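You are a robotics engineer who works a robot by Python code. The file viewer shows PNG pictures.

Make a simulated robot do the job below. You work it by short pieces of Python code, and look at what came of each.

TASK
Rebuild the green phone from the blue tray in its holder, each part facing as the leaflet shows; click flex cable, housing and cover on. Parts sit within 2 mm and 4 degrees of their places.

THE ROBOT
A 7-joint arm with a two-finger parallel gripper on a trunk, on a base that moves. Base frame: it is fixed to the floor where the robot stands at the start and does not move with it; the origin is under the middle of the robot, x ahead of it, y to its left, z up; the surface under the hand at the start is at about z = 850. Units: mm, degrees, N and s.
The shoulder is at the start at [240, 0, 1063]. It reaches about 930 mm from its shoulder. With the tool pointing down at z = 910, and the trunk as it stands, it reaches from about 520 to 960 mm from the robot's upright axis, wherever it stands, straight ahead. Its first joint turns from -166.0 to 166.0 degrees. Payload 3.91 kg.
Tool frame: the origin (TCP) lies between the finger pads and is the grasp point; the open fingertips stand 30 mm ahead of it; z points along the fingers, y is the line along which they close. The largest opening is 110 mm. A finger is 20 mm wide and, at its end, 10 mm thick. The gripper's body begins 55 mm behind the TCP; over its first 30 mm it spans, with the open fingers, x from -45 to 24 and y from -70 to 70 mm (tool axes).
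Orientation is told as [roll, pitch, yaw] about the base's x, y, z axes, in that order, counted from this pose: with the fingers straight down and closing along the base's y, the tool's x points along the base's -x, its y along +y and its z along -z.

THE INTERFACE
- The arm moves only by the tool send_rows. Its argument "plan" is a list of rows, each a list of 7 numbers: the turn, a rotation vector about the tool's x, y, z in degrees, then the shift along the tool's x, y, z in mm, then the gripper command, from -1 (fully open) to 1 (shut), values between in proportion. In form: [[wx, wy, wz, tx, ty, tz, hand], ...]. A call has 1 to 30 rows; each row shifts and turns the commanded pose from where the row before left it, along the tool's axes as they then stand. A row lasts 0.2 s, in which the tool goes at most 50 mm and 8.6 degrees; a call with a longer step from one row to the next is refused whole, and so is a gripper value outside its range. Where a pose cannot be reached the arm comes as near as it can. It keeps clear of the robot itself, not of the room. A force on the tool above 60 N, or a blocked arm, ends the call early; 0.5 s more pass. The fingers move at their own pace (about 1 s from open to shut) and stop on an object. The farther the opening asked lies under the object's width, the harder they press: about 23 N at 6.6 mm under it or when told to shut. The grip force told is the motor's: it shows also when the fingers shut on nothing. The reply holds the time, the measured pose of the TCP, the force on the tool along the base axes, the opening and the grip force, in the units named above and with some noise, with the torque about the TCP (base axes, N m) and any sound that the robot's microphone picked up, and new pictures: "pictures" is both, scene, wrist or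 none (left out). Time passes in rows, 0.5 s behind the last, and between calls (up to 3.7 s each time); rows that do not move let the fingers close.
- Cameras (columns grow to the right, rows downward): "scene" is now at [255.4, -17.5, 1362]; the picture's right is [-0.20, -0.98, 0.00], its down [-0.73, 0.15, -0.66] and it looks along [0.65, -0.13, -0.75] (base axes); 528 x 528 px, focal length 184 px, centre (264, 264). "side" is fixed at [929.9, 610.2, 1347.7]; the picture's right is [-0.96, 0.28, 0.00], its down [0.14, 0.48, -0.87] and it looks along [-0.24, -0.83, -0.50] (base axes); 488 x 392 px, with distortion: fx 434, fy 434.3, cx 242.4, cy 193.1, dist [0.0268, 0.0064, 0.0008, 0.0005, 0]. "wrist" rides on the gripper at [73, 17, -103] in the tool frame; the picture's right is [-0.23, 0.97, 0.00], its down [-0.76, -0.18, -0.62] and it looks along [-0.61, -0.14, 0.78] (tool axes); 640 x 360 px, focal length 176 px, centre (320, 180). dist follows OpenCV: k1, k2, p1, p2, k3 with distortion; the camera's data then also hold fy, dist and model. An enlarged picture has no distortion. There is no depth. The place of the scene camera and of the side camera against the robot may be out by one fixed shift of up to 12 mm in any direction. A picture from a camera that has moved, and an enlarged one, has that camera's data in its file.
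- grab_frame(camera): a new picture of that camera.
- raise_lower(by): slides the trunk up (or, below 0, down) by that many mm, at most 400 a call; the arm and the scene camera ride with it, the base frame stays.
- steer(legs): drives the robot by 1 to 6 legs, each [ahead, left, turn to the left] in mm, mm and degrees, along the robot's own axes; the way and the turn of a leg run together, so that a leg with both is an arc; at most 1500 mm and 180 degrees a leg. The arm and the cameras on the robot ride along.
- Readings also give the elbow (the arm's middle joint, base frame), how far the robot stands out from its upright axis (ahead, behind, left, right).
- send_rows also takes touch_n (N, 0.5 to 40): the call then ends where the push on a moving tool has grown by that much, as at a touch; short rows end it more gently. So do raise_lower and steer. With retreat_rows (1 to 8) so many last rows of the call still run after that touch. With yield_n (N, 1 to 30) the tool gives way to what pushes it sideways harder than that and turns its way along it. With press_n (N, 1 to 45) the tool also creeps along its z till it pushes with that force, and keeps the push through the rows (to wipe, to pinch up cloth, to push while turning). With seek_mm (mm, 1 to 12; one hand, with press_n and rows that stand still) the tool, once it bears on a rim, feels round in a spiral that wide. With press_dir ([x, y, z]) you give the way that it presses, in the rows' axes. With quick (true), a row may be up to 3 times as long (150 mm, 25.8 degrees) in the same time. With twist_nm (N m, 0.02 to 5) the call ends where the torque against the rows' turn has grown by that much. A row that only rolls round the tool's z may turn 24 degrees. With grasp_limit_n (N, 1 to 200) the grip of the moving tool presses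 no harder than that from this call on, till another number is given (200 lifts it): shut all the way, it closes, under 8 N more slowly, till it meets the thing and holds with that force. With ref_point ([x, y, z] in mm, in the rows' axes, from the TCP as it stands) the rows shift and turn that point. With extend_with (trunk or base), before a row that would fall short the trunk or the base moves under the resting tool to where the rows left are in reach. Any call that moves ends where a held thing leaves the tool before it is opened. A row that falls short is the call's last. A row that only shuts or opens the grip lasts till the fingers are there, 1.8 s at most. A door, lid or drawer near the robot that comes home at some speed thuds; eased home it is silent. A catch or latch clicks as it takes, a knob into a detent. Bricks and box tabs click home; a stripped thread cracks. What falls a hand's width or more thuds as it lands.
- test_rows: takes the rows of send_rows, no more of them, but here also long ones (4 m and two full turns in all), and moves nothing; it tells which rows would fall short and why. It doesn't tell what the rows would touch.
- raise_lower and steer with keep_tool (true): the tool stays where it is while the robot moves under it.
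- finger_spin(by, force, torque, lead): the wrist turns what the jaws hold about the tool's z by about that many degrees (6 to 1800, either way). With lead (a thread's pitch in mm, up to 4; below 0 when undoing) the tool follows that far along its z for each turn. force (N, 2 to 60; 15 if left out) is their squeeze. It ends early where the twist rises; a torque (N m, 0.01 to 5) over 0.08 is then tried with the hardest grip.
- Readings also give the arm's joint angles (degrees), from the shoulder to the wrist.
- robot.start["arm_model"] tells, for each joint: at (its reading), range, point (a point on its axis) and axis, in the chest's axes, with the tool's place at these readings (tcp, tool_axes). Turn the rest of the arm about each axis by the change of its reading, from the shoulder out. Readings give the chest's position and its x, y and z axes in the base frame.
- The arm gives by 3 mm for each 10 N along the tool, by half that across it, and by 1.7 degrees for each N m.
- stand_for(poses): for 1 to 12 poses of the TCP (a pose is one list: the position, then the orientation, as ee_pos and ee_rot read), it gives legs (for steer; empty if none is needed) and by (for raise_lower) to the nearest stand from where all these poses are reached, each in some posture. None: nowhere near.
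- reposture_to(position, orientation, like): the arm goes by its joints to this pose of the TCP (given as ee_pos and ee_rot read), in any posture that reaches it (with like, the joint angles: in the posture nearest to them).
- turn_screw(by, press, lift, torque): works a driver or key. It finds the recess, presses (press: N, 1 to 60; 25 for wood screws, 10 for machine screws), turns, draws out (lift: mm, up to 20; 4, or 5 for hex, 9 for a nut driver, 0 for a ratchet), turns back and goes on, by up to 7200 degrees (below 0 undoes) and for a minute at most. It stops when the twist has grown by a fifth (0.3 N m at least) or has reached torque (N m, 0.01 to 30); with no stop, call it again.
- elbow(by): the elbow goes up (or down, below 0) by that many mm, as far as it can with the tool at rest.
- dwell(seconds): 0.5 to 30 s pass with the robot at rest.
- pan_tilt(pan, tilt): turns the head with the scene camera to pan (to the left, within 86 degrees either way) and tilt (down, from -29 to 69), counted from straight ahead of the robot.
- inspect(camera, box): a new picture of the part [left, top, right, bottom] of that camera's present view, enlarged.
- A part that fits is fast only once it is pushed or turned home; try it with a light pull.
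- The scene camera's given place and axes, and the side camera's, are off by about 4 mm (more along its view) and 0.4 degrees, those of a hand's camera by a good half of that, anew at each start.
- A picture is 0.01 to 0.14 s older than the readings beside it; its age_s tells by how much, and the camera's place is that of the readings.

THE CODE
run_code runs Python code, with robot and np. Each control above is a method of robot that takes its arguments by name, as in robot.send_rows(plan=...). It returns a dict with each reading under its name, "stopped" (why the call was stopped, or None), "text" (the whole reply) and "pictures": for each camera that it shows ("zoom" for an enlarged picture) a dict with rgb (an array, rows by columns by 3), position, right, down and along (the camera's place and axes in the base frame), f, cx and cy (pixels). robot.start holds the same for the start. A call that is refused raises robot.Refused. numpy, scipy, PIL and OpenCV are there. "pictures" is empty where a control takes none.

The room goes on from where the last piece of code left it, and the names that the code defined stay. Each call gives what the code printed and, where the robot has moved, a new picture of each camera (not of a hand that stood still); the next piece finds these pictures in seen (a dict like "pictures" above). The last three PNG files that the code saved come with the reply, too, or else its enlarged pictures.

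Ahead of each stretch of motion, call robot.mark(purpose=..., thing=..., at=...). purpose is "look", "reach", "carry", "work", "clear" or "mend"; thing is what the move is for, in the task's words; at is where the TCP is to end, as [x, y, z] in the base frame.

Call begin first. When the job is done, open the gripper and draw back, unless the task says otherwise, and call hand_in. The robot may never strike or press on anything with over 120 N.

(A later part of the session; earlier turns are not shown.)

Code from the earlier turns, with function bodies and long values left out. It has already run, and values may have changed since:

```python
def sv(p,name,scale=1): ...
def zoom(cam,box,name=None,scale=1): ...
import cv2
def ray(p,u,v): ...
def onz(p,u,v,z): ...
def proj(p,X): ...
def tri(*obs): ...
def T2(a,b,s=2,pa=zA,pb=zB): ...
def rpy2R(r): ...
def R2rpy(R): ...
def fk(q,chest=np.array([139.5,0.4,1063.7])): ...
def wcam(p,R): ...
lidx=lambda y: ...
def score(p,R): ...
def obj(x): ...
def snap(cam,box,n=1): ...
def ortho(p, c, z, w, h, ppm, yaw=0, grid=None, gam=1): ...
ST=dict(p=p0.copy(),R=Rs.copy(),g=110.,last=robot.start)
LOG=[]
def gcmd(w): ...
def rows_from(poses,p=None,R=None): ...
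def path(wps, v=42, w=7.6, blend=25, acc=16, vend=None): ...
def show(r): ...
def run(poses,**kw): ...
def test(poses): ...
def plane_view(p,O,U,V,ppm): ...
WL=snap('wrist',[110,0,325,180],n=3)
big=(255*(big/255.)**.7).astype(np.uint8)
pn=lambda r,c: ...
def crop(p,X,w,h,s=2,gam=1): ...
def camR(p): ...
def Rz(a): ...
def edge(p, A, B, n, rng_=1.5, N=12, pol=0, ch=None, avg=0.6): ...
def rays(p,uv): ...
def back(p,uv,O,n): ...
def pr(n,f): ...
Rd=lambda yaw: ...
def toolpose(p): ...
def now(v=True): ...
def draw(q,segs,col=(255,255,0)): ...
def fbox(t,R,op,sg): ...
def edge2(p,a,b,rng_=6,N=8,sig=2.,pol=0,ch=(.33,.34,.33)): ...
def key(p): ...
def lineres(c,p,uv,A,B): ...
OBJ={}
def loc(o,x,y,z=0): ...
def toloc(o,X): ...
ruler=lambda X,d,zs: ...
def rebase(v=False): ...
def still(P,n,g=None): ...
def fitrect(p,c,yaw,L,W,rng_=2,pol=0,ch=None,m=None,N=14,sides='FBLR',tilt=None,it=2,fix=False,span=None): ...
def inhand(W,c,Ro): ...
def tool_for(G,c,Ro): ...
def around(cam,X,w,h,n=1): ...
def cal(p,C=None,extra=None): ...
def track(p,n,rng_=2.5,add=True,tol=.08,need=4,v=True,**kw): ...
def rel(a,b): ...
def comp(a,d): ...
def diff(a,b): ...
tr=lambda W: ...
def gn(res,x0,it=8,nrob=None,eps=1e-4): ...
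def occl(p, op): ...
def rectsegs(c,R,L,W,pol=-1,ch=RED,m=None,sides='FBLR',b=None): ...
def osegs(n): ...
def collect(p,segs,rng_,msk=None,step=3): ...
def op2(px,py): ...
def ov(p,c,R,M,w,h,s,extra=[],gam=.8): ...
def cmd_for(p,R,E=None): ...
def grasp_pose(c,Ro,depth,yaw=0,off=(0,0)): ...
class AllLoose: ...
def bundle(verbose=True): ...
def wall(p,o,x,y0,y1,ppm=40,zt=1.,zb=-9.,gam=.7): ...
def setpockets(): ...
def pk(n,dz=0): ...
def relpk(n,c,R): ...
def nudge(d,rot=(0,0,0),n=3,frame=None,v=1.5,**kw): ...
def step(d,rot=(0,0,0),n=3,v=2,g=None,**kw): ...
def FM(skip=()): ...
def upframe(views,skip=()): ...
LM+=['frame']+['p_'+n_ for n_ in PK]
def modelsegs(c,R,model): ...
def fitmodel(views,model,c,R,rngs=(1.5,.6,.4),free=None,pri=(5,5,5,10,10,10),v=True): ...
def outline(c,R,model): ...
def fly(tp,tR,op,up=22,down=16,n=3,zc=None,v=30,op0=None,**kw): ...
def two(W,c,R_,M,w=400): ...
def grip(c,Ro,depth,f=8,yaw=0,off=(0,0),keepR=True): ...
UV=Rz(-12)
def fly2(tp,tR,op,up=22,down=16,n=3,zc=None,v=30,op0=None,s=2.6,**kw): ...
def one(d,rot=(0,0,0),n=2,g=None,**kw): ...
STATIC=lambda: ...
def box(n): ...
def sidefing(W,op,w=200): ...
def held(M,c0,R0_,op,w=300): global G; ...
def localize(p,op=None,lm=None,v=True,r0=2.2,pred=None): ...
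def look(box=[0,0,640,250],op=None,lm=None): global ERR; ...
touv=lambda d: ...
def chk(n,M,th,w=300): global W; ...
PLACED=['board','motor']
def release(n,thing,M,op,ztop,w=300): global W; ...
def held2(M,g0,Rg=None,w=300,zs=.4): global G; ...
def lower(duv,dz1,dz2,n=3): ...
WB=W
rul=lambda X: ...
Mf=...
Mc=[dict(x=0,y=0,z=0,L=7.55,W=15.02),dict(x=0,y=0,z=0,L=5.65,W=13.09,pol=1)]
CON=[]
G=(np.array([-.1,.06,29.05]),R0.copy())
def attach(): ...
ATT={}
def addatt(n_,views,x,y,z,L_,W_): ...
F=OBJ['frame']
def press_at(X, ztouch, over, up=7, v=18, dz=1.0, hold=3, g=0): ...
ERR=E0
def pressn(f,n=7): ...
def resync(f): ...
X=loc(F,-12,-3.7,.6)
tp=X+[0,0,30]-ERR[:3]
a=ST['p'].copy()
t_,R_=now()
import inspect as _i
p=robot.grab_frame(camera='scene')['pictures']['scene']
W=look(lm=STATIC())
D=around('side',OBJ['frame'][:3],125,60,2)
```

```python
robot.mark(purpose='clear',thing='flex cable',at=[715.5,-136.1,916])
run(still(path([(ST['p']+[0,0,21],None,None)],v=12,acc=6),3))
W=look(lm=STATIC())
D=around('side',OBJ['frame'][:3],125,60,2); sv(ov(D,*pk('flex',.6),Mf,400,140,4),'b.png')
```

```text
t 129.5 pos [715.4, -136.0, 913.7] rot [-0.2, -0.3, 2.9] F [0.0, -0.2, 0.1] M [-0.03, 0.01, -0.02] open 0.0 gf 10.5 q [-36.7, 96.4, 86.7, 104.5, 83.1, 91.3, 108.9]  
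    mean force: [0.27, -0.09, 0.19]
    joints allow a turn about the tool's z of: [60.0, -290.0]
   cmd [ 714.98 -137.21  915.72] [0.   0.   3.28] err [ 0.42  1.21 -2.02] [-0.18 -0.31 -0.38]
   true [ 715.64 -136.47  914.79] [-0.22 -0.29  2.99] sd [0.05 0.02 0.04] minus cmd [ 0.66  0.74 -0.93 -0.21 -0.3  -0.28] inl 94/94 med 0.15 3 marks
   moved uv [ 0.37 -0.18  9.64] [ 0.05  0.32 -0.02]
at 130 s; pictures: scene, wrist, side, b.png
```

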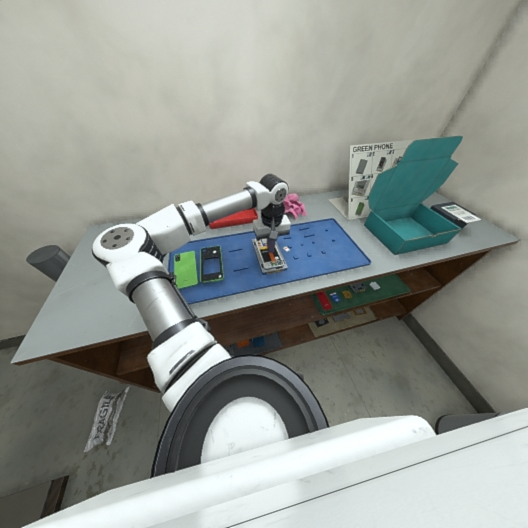

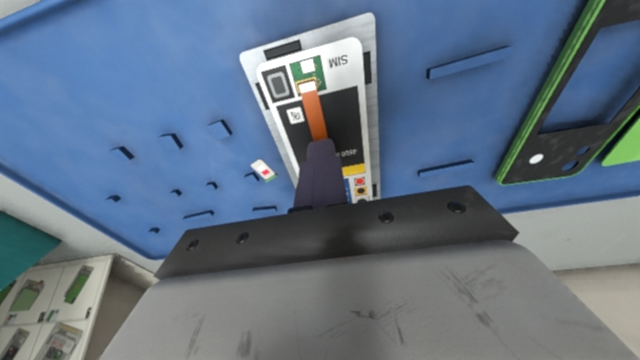

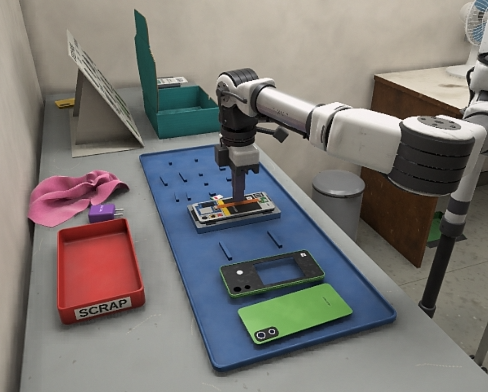

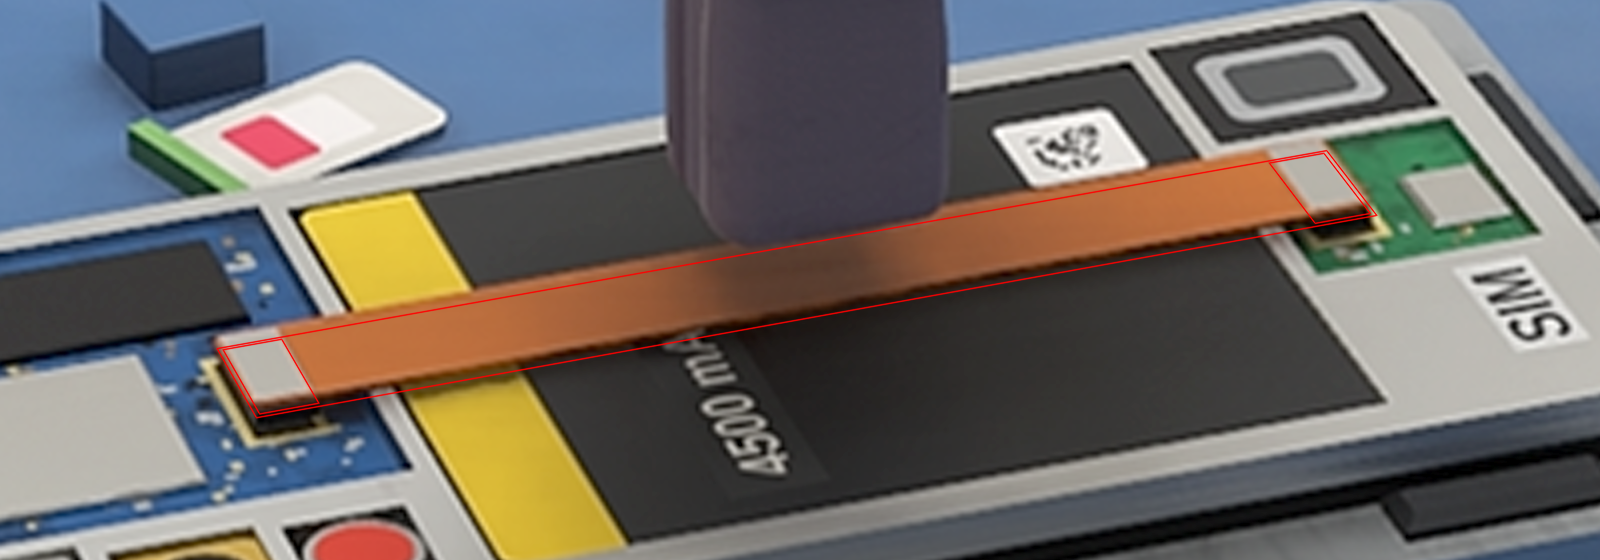

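```python
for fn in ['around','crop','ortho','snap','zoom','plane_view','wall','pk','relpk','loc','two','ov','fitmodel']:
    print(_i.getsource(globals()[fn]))
print([k for k in OBJ]); print(OBJ['frame'])
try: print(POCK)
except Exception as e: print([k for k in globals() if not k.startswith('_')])
c,R_=pk('flex',.6)
A=around('side',c+R_@[48.5,0,0],22,16,4);B=around('side',c+R_@[-48.5,0,0],22,16,4)
print(A['rgb'].shape)
sv(np.hstack([A['rgb'],B['rgb']]),'a.png')
```

```text
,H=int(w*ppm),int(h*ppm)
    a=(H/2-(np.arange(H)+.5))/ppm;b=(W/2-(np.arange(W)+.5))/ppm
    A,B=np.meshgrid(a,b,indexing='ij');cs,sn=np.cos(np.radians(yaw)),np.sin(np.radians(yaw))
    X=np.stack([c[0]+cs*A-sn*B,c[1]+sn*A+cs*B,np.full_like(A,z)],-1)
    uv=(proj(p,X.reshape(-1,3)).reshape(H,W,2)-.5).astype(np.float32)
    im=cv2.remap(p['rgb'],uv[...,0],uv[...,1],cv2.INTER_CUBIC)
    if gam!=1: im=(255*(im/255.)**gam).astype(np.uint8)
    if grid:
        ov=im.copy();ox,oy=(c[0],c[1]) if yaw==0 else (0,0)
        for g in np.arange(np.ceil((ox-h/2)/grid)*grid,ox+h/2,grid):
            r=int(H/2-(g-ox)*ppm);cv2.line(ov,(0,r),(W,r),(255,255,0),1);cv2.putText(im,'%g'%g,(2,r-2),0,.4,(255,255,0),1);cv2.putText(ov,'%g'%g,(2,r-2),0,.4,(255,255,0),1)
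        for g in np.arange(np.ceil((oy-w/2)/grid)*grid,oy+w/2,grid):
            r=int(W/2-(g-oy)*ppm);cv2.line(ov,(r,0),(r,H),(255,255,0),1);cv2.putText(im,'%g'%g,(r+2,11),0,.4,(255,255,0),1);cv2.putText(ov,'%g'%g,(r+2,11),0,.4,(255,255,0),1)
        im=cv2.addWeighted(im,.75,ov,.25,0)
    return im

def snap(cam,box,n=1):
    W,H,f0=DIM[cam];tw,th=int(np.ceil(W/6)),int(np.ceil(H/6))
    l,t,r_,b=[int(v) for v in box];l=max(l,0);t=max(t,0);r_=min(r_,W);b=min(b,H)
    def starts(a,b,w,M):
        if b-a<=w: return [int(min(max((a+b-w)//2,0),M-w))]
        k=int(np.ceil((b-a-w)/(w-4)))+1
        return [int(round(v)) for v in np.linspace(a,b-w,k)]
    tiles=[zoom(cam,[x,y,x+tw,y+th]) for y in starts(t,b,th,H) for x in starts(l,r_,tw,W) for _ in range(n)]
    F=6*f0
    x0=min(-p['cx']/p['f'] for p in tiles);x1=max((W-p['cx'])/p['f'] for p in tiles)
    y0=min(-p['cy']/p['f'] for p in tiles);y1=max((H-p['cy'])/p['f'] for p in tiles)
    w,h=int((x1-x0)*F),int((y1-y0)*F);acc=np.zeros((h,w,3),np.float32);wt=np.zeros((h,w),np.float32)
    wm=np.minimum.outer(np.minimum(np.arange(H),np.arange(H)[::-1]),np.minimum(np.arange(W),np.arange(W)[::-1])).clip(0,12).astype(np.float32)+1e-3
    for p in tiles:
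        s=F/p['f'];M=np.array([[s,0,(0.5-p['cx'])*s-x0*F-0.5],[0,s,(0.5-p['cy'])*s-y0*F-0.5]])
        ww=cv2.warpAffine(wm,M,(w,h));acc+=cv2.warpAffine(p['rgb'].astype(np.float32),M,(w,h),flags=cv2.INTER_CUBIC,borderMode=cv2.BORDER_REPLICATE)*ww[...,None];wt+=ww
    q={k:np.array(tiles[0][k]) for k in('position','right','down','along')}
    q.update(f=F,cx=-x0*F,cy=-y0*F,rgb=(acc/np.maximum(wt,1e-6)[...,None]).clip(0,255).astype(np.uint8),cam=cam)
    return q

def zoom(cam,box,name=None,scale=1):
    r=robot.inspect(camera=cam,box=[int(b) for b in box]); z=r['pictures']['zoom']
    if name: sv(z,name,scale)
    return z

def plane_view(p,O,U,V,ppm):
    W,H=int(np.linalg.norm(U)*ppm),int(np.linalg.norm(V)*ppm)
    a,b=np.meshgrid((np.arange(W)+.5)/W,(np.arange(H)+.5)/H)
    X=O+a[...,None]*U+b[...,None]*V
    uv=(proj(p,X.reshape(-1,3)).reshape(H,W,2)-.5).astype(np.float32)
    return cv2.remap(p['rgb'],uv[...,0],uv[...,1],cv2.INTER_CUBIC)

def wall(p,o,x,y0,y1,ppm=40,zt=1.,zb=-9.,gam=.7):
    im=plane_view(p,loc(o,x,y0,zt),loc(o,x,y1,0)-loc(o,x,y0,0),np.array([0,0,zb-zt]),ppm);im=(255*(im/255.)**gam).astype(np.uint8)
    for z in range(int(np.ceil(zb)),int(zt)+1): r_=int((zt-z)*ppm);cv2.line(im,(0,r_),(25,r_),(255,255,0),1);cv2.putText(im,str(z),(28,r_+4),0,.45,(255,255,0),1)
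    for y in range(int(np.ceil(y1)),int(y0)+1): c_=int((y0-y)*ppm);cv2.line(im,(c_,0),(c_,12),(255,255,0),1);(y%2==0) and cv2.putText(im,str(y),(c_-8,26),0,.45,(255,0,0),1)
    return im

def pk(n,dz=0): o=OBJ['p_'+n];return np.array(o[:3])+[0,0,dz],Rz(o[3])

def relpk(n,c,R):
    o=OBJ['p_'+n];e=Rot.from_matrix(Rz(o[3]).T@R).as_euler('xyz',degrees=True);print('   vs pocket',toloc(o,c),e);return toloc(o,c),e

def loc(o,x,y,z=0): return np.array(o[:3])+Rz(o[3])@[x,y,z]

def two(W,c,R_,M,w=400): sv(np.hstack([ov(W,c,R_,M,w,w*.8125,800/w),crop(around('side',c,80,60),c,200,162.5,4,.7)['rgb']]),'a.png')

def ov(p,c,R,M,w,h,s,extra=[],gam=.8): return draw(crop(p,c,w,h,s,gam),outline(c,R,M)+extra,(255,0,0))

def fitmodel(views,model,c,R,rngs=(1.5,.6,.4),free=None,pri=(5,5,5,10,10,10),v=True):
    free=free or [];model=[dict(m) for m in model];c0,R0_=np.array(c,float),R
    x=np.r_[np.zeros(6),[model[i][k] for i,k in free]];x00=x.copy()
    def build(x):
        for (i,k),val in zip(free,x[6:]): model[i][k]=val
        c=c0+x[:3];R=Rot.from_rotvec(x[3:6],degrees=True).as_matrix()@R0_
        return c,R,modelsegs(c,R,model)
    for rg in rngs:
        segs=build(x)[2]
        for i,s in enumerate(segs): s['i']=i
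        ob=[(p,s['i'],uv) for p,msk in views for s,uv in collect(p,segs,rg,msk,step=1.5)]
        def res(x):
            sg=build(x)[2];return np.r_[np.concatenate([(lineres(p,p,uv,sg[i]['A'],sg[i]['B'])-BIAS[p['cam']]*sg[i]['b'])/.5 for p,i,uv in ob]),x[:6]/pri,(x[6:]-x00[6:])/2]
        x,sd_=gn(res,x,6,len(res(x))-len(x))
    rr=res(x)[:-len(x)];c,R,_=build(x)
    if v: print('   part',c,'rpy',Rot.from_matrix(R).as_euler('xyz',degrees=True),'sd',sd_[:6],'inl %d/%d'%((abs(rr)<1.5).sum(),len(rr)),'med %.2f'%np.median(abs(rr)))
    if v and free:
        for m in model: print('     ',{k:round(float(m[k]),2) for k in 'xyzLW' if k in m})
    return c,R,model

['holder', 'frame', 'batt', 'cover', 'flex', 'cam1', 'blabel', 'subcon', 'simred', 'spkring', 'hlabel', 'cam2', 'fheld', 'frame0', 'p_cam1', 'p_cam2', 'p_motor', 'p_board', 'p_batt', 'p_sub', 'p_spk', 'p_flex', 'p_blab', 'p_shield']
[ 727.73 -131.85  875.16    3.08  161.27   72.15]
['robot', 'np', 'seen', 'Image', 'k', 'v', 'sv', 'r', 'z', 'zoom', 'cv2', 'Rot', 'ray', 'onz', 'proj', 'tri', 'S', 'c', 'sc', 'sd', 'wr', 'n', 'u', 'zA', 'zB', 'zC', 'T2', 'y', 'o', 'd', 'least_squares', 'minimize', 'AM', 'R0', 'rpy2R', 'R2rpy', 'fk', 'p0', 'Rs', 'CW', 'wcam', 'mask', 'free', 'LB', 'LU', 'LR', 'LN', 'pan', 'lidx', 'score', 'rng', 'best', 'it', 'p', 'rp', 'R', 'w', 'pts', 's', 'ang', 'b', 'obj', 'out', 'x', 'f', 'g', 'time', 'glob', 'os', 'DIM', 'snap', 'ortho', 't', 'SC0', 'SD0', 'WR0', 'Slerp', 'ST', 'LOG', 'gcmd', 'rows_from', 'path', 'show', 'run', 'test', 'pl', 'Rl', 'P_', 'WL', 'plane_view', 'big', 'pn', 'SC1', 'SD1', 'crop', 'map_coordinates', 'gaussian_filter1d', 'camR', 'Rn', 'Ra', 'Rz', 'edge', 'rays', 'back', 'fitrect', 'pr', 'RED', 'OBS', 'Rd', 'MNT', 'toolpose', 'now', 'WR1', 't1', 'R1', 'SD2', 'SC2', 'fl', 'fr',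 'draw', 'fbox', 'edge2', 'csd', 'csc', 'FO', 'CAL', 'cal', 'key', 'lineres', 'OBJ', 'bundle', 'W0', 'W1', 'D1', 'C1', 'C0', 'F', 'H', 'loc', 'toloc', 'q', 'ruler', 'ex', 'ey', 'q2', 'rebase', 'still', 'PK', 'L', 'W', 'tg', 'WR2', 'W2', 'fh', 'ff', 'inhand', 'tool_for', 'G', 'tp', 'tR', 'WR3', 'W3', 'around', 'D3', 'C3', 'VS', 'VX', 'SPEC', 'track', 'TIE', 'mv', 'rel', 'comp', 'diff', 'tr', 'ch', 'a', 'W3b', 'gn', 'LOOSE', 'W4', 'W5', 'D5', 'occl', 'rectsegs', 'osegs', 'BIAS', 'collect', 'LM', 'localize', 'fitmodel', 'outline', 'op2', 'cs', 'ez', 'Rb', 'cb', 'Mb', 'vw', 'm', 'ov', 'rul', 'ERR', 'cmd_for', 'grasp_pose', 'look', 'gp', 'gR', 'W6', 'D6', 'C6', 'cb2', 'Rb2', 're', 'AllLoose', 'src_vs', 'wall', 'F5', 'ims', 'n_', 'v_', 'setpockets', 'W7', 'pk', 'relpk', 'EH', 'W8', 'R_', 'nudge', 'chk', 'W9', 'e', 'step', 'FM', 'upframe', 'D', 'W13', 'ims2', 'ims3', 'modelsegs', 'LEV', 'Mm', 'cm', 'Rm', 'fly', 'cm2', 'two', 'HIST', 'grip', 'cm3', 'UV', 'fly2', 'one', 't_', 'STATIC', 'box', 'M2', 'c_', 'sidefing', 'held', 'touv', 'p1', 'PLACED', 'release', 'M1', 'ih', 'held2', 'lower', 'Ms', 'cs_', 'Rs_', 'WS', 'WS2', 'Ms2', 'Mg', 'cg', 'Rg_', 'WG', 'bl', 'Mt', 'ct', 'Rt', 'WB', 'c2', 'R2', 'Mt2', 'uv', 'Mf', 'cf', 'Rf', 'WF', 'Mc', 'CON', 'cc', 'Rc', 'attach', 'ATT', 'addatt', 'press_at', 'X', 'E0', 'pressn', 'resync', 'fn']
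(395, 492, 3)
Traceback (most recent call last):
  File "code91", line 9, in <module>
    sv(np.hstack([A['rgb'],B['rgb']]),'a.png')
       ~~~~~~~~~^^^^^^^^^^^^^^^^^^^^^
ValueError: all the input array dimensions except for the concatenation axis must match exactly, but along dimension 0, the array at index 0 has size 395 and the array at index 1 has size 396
at 130 s; pictures: 2649_zoom.png, 2650_zoom.png, 2651_zoom.png
```

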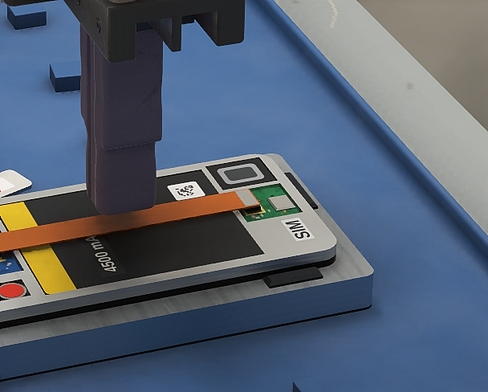

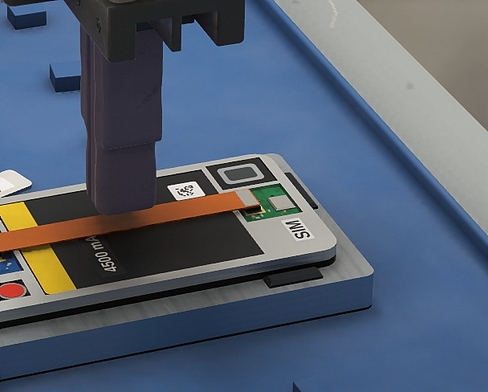

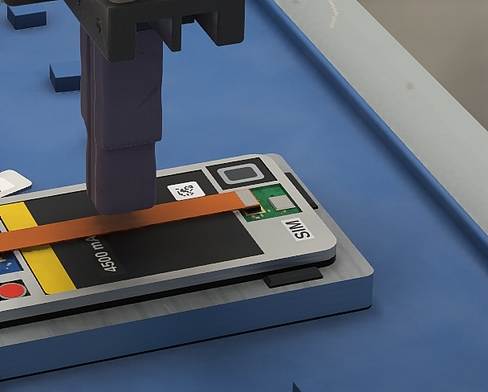

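```python
Wn=cal(snap('wrist',[250,40,380,130],3)) if False else W
X1=c+R_@[48.5,0,0];X2=c+R_@[-48.5,0,0]
row1=np.hstack([crop(A,X1,70,56,10,.7)['rgb'],crop(B,X2,70,56,10,.7)['rgb']])
sv(row1,'a.png')
sv(crop(W,X2,300,240,4,.7)['rgb'],'b.png')
print(CON,Mc,ATT)
for n_ in ['WG','WB','WF','W13']:
    print(n_,globals()[n_].get('t'))
sv(np.hstack([crop(WB,X1,140,112,5,.7)['rgb'],crop(WB,X2,140,112,5,.7)['rgb']]),'c.png')
```

```text
[array([37.05, -3.69, -1.27]), array([-61.04,  -4.33,  -1.13])] [{'x': 0, 'y': 0, 'z': 0, 'L': 7.55, 'W': 15.02}, {'x': 0, 'y': 0, 'z': 0, 'L': 5.65, 'W': 13.09, 'pol': 1}] {'p_blab': (array([-42.35, -19.51,   0.12,   0.02]), 11.09, 11.07), 'p_shield': (array([57.97, -1.62, -0.64, -0.06]), 24.92, 21.57)}
WG [ 691.81 -229.2   892.58]
WB [ 825.48 -322.65  892.44]
WF [843.61 -80.91 890.37]
W13 [ 779.59 -137.54  906.34]
at 130 s; pictures: a.png, b.png, c.png
```

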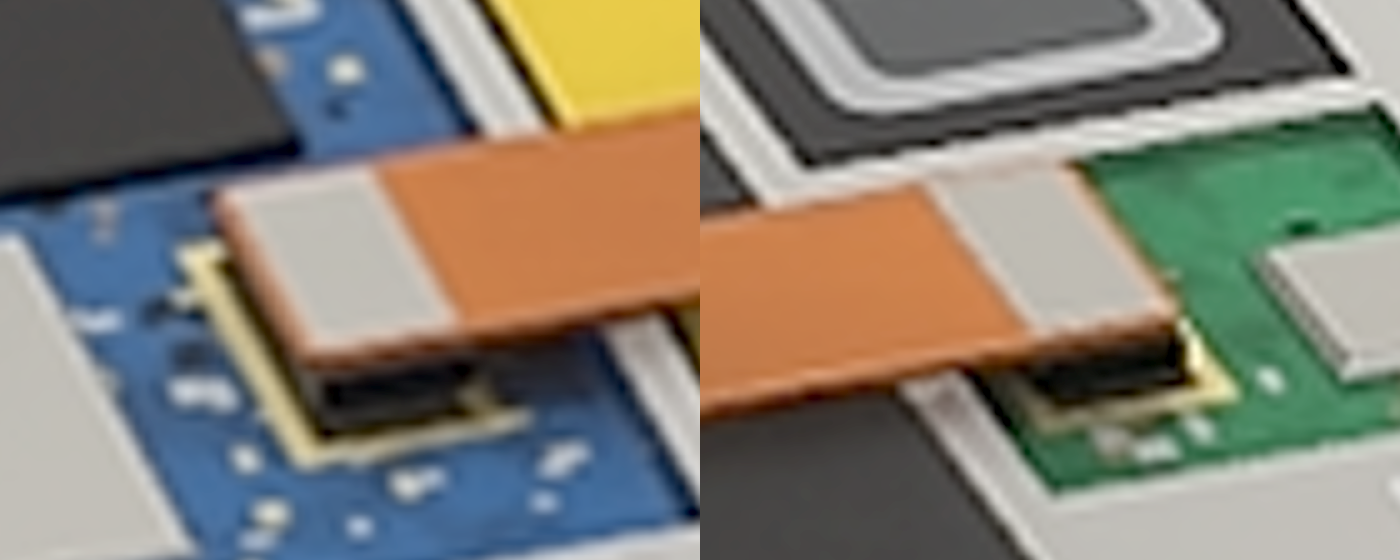

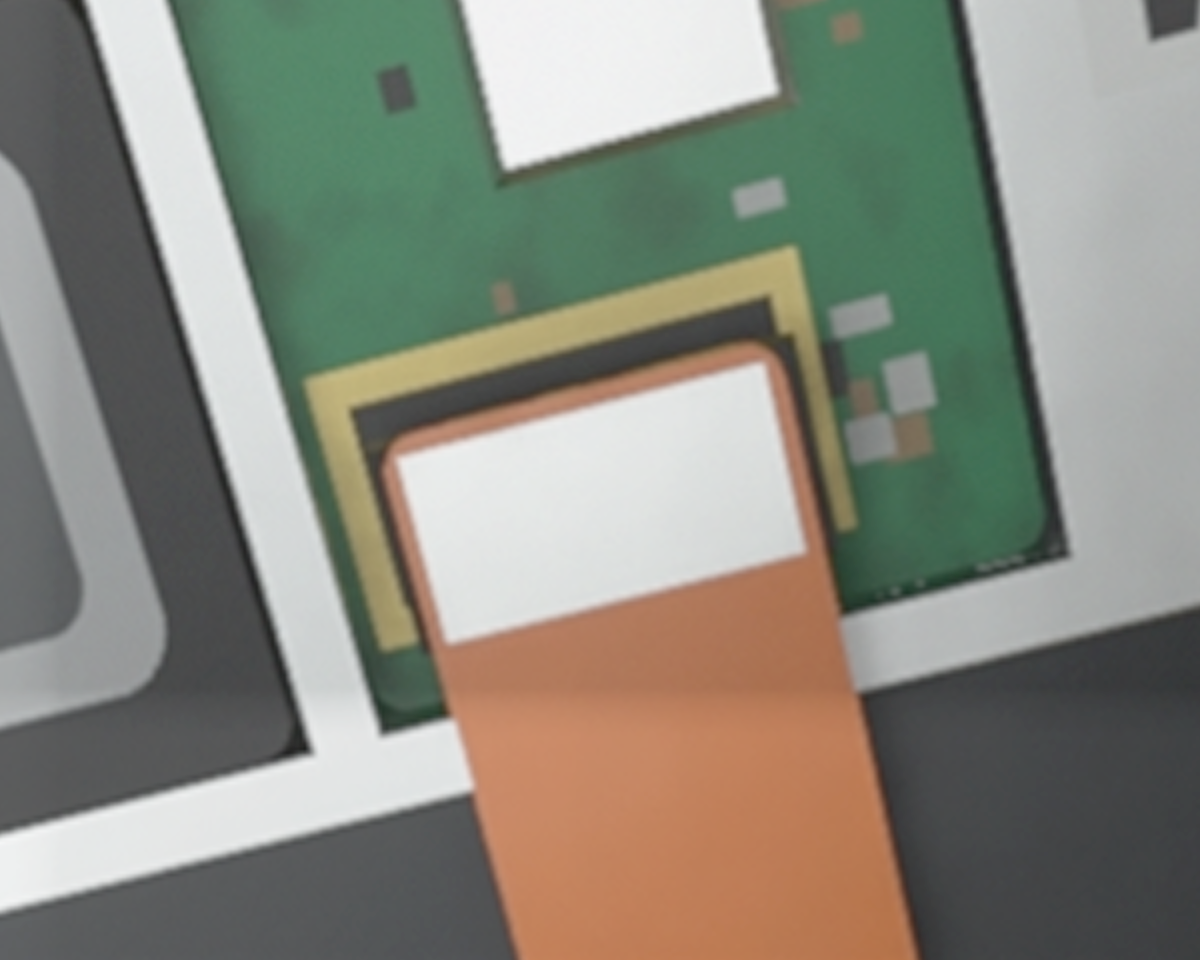

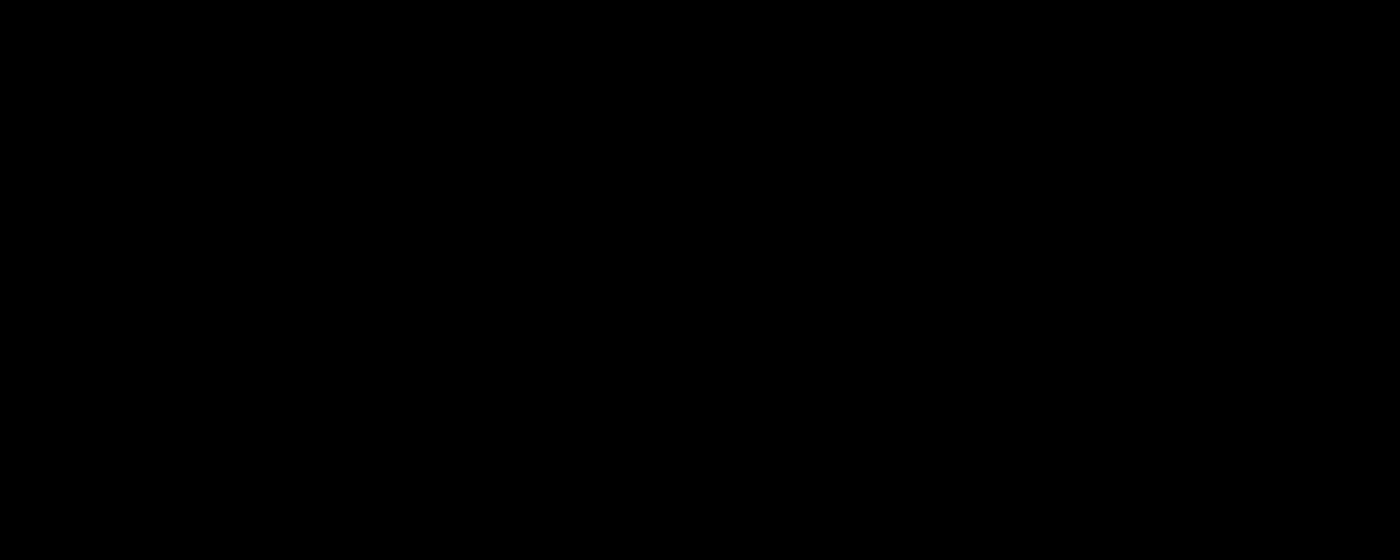

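```python
print(WL['rgb'].shape, type(big), getattr(big,'shape',None))
sv(big,'a.png')
sv(cv2.resize(WL['rgb'],None,fx=.5,fy=.5,interpolation=cv2.INTER_AREA),'b.png')
```

```text
(1080, 1290, 3) <class 'numpy.ndarray'> (2255, 3066, 3)
at 130 s; pictures: b.png
```

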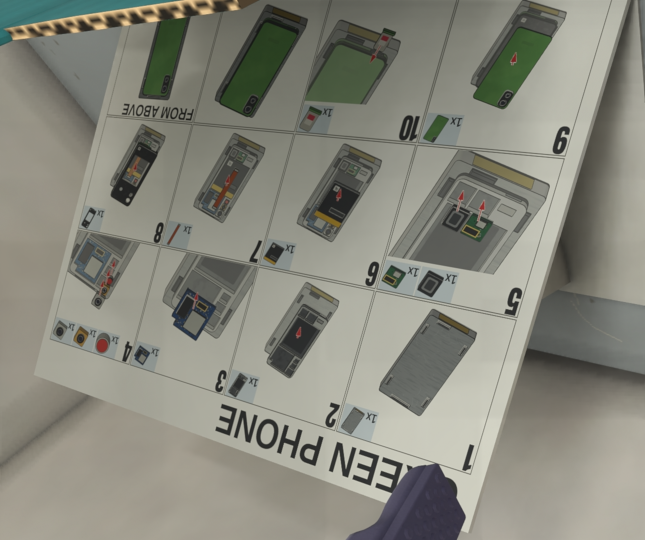

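```python
g_=(255*(big/255.)**.7).astype(np.uint8)
sv(cv2.resize(g_,None,fx=.5,fy=.5,interpolation=cv2.INTER_AREA),'a.png')
sv(g_[750:1520,1500:3066],'b.png')
sv(g_[750:1520,0:1566],'c.png')
```

```text
at 130 s; pictures: a.png, b.png, c.png
```

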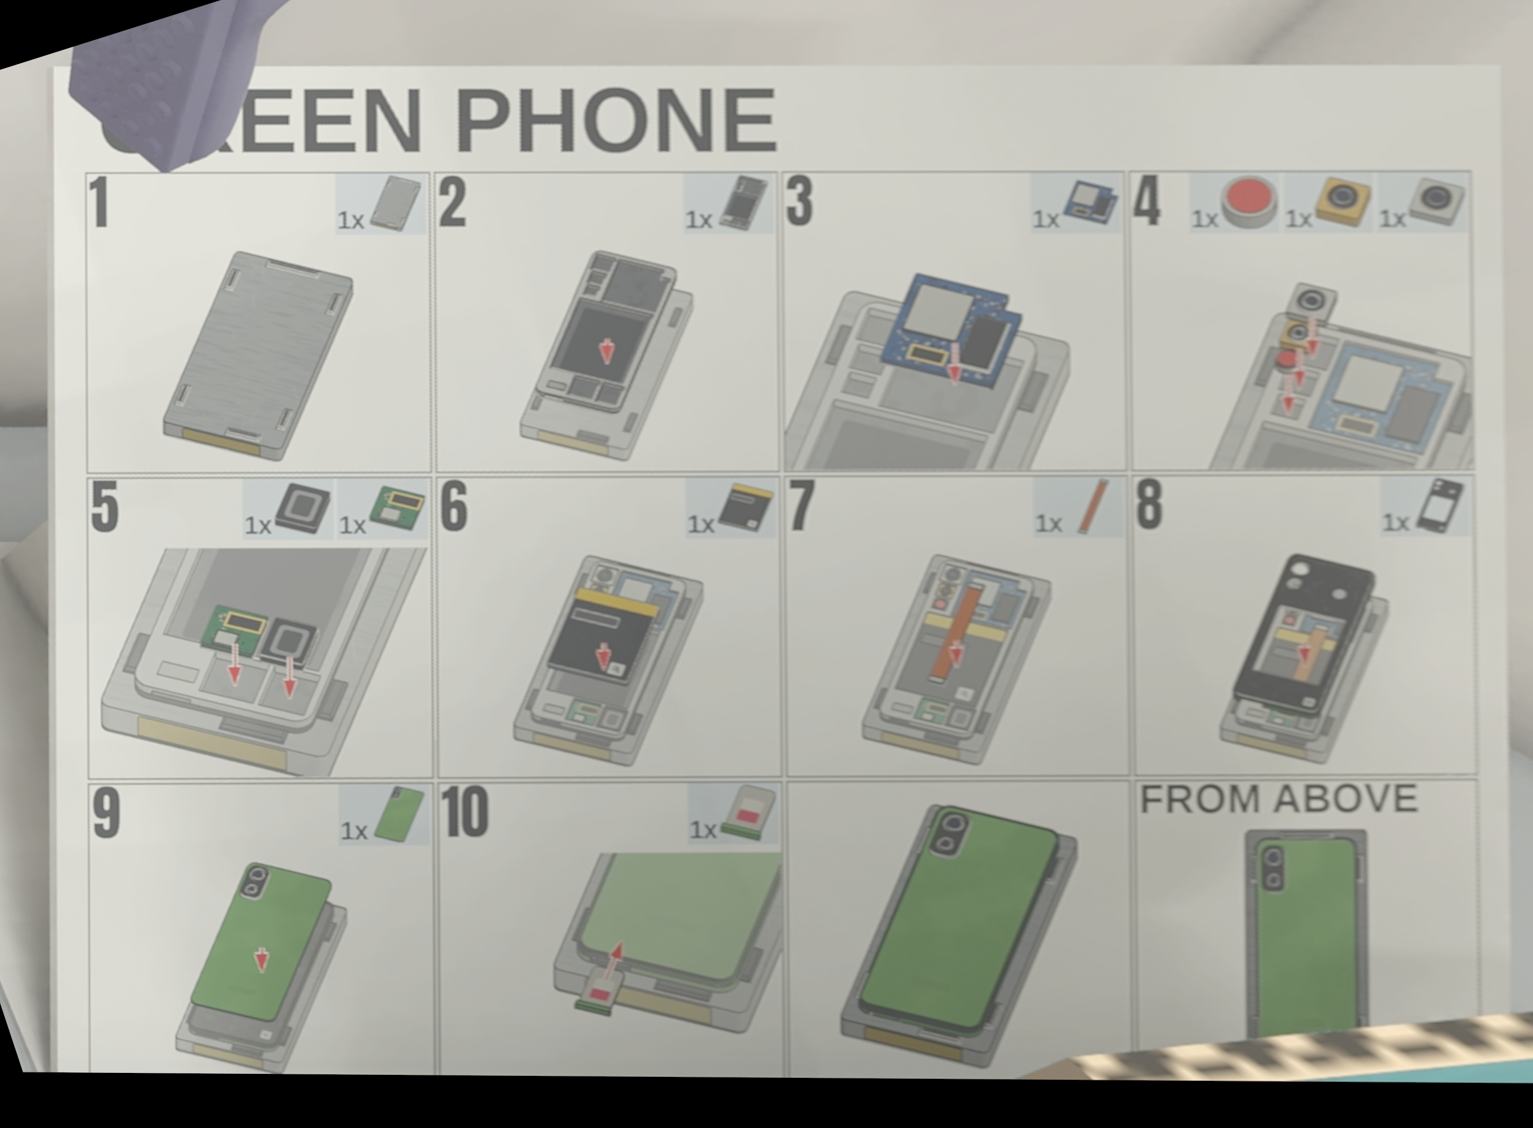

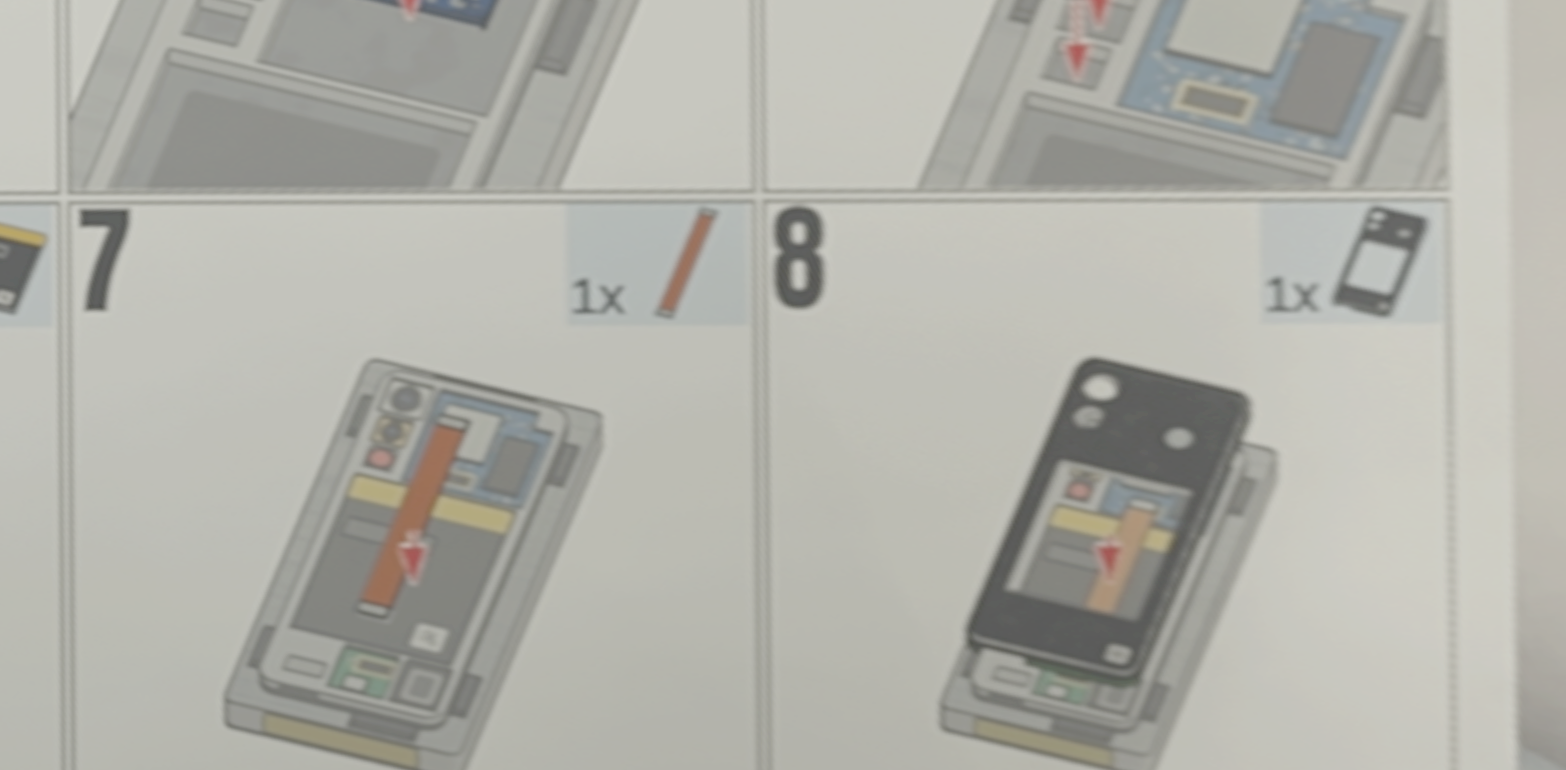

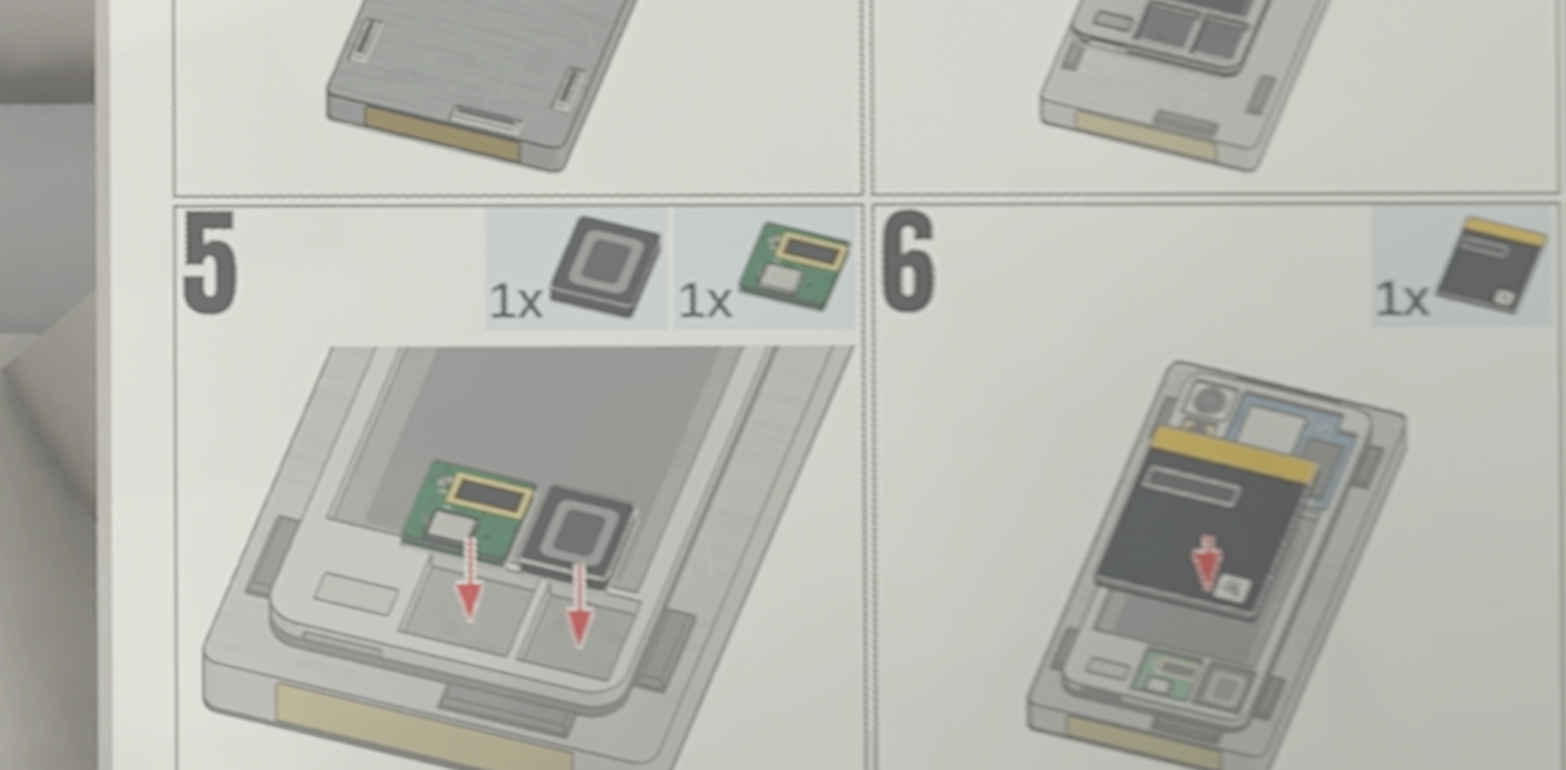

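```python
print('old G',G[0]); print(LM, STATIC(), PLACED)
D=around('side',OBJ['frame'][:3],125,60,2)
upframe([(W,occl(W,0)),(D,None)],skip=PLACED)
c,R_=pk('flex',1.83)
c,R_,_=fitmodel([(W,occl(W,0)),(D,None)],Mf,c,R_,pri=(1,1,1,1,1,1),rngs=(.9,.5,.4));relpk('flex',c,R_)
cf,Rf=c,R_
print(ERR)
```

```text
old G [-0.1   0.06 29.05]
['holder', 'cover', 'simred', 'hlabel', 'frame', 'p_blab', 'p_shield'] ['holder', 'cover', 'simred', 'hlabel'] ['board', 'motor', 'cam2', 'cam1', 'spk', 'sub', 'batt', 'flex']
   frame moved [-0.03 -0.1   0.  ] 0.09 in holder [ 0.33 -0.36  6.93] -0.08
   part [ 716.33 -136.4   876.91] rpy [0.35 0.06 3.08] sd [0.02 0.04 0.04 0.37 0.06 0.05] inl 119/119 med 0.28
   vs pocket [0.4  0.15 1.75] [ 0.35  0.06 -0.08]
[ 0.66  0.74 -0.93 -0.21 -0.3  -0.28]
at 130 s; pictures: 2653_zoom.png, 2654_zoom.png, 2655_zoom.png
```

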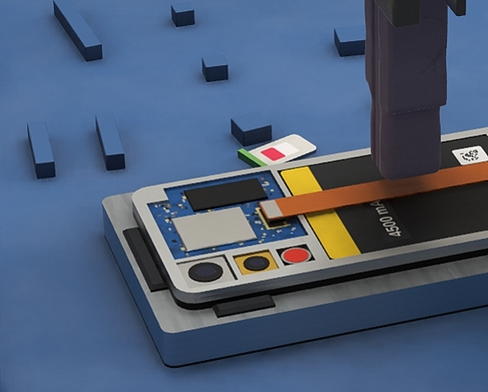

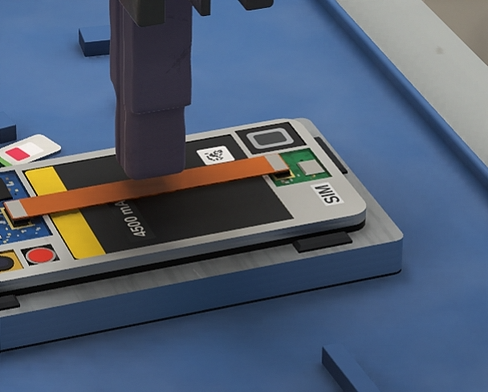

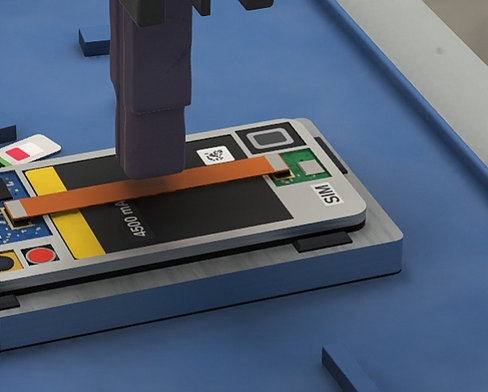

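```python
robot.mark(purpose='mend',thing='flex cable',at=[716.3,-136.4,905.8])
p0_=ST['p'].copy();d=UV@[1,0,0]
run(still([(p0_+d+[0,0,-1],ST['R'],20),(p0_+d+[0,0,-2],ST['R'],20),(p0_+d+[0,0,-4],ST['R'],20),(p0_+d+[0,0,-6],ST['R'],20),(p0_+d+[0,0,-8],ST['R'],20),(p0_+d+[0,0,-9],ST['R'],20)],3))
W=look(lm=STATIC())
print(inhand(W,cf,Rf)[0])
two(W,cf,Rf,Mf,300)
```

```text
t 131.4 pos [717.0, -136.3, 906.3] rot [-0.2, -0.3, 2.9] F [-0.1, -0.9, -0.7] M [-0.01, -0.02, 0.02] open 19.9 gf 0.1 q [-36.7, 95.8, 87.5, 104.5, 83.9, 90.7, 109.0]  
    mean force: [-0.02, 0.05, -0.19]
    joints allow a turn about the tool's z of: [60.0, -290.0]
   cmd [ 715.96 -137.42  906.72] [0.   0.   3.28] err [ 1.04  1.12 -0.42] [-0.18 -0.31 -0.38]
   true [ 716.68 -136.39  905.85] [-0.22 -0.3   2.99] sd [0.04 0.02 0.04] minus cmd [ 0.71  1.03 -0.86 -0.2  -0.31 -0.28] inl 83/83 med 0.14 3 marks
   moved uv [ 0.99  0.29 -8.93] [ 0.01 -0.01  0.  ]
[ 0.49  0.12 28.94]
at 131 s; pictures: scene, wrist, side, a.png
```

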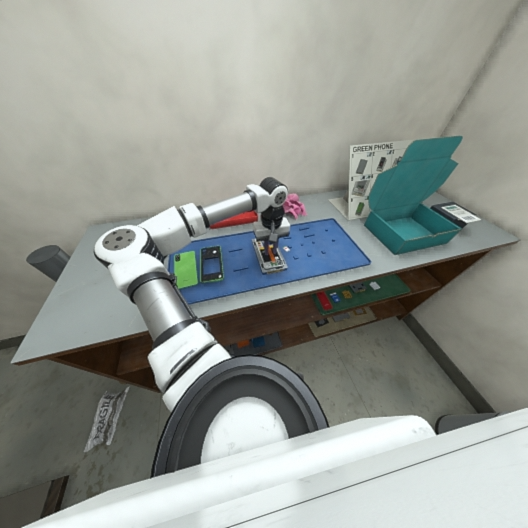

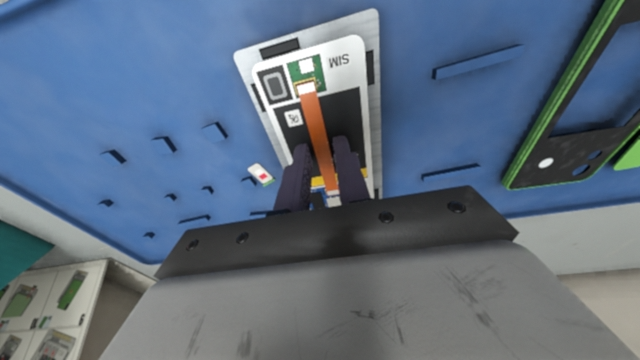

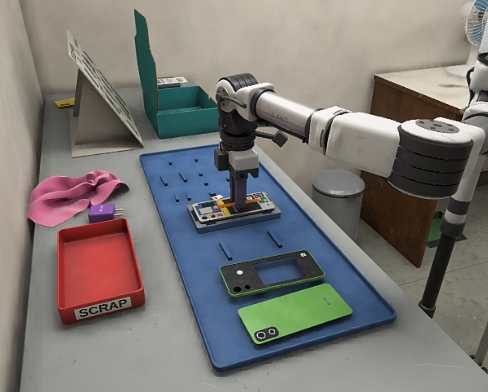

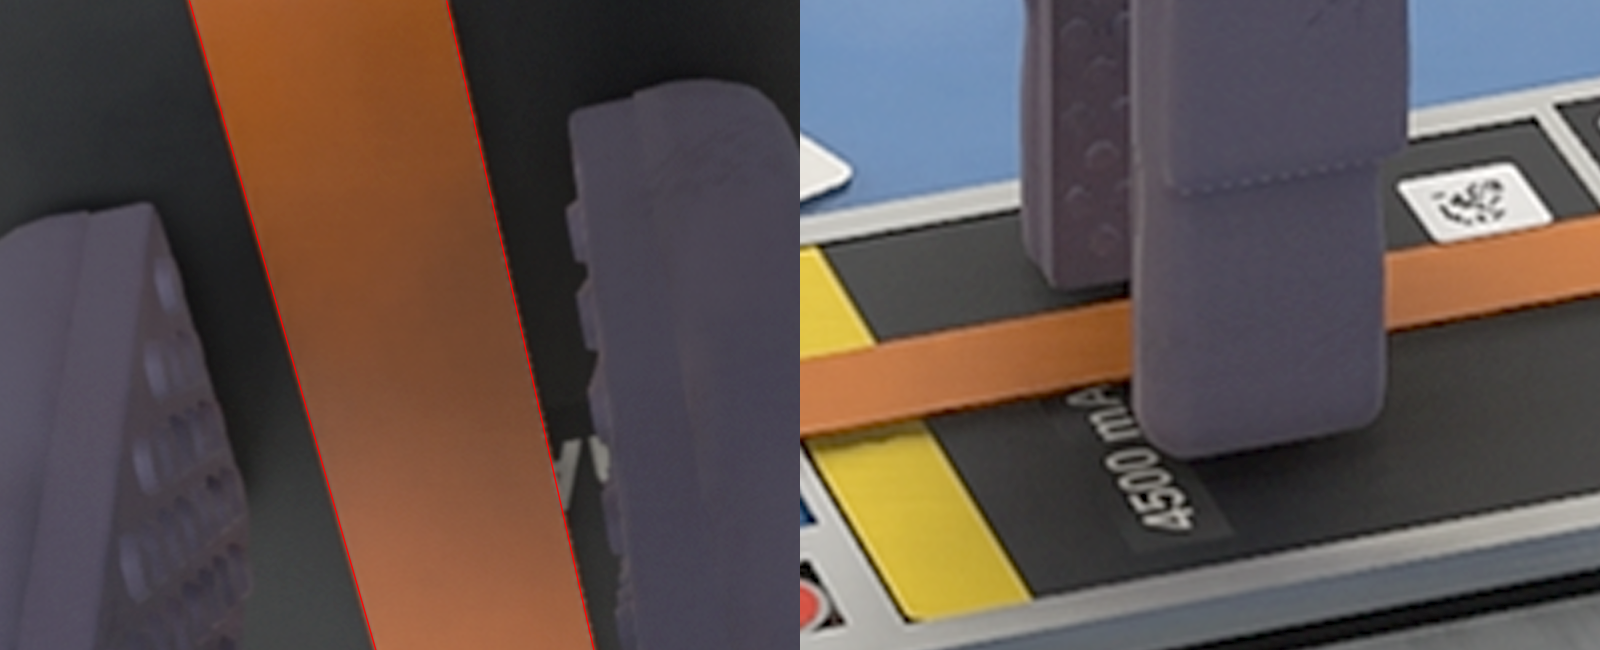

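```python
robot.mark(purpose='work',thing='flex cable',at=[716.6,-136.4,908.8])
run(still([],1,0),grasp_limit_n=6)
p0_=ST['p'].copy()
run(still([(p0_+[0,0,1],ST['R'],0),(p0_+[0,0,2],ST['R'],0),(p0_+[0,0,3],ST['R'],0)],3))
W=look(lm=STATIC())
D=around('side',OBJ['frame'][:3],125,60,2)
F=OBJ['frame'];fitmodel([(W,occl(W,12)),(D,None)],FM(PLACED),F[:3],Rz(F[3]),rngs=(1.5,.8,.5),pri=(1,1,2,2,2,.5))
c,R_,_=fitmodel([(W,occl(W,12)),(D,None)],Mf,cf+[0,0,3],Rf,pri=(1,1,1,1,1,1),rngs=(1.2,.5,.4));relpk('flex',c,R_);print(inhand(W,c,R_)[0])
sv(ov(D,c,R_,Mf,500,220,3),'b.png')
```

```text
t 132.6 pos [717.0, -136.2, 906.4] rot [-0.2, -0.2, 3.1] F [0.6, 0.2, 0.3] M [-0.02, -0.04, 0.02] open 11.5 gf 8.6 q [-36.7, 95.8, 87.5, 104.5, 83.9, 90.7, 109.0]  
    mean force: [0.1, 0.16, -0.13]
    joints allow a turn about the tool's z of: [60.0, -290.0]
   cmd [ 715.96 -137.42  906.72] [0.   0.   3.28] err [ 1.04  1.22 -0.32] [-0.19 -0.21 -0.18]
t 133.9 pos [716.9, -135.3, 908.2] rot [-0.2, -0.2, 3.1] F [0.3, 0.3, 0.5] M [-0.01, 0.01, 0.01] open 11.4 gf 8.6 q [-36.7, 96.0, 87.3, 104.4, 83.7, 90.8, 109.0]  
    mean force: [-0.04, -0.18, -0.07]
    joints allow a turn about the tool's z of: [60.0, -290.0]
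   cmd [ 715.96 -137.42  909.72] [0.   0.   3.28] err [ 0.94  2.12 -1.52] [-0.19 -0.21 -0.18]
   true [ 716.72 -136.38  908.07] [-0.22 -0.29  3.  ] sd [0.04 0.02 0.04] minus cmd [ 0.76  1.03 -1.65 -0.2  -0.3  -0.27] inl 86/86 med 0.16 3 marks
   moved uv [0.05 0.01 2.21] [-0.    0.    0.01]
   part [ 727.71 -131.93  875.23] rpy [ 0.02 -0.    3.18] sd [0.01 0.04 0.03 0.05 0.03 0.03] inl 109/109 med 0.08
   part [ 716.36 -136.46  879.07] rpy [0.17 0.08 3.  ] sd [0.02 0.02 0.04 0.36 0.06 0.02] inl 123/124 med 0.29
   vs pocket [0.43 0.08 3.91] [ 0.17  0.08 -0.16]
[ 0.51  0.05 29.  ]
at 134 s; pictures: scene, wrist, side, b.png
```

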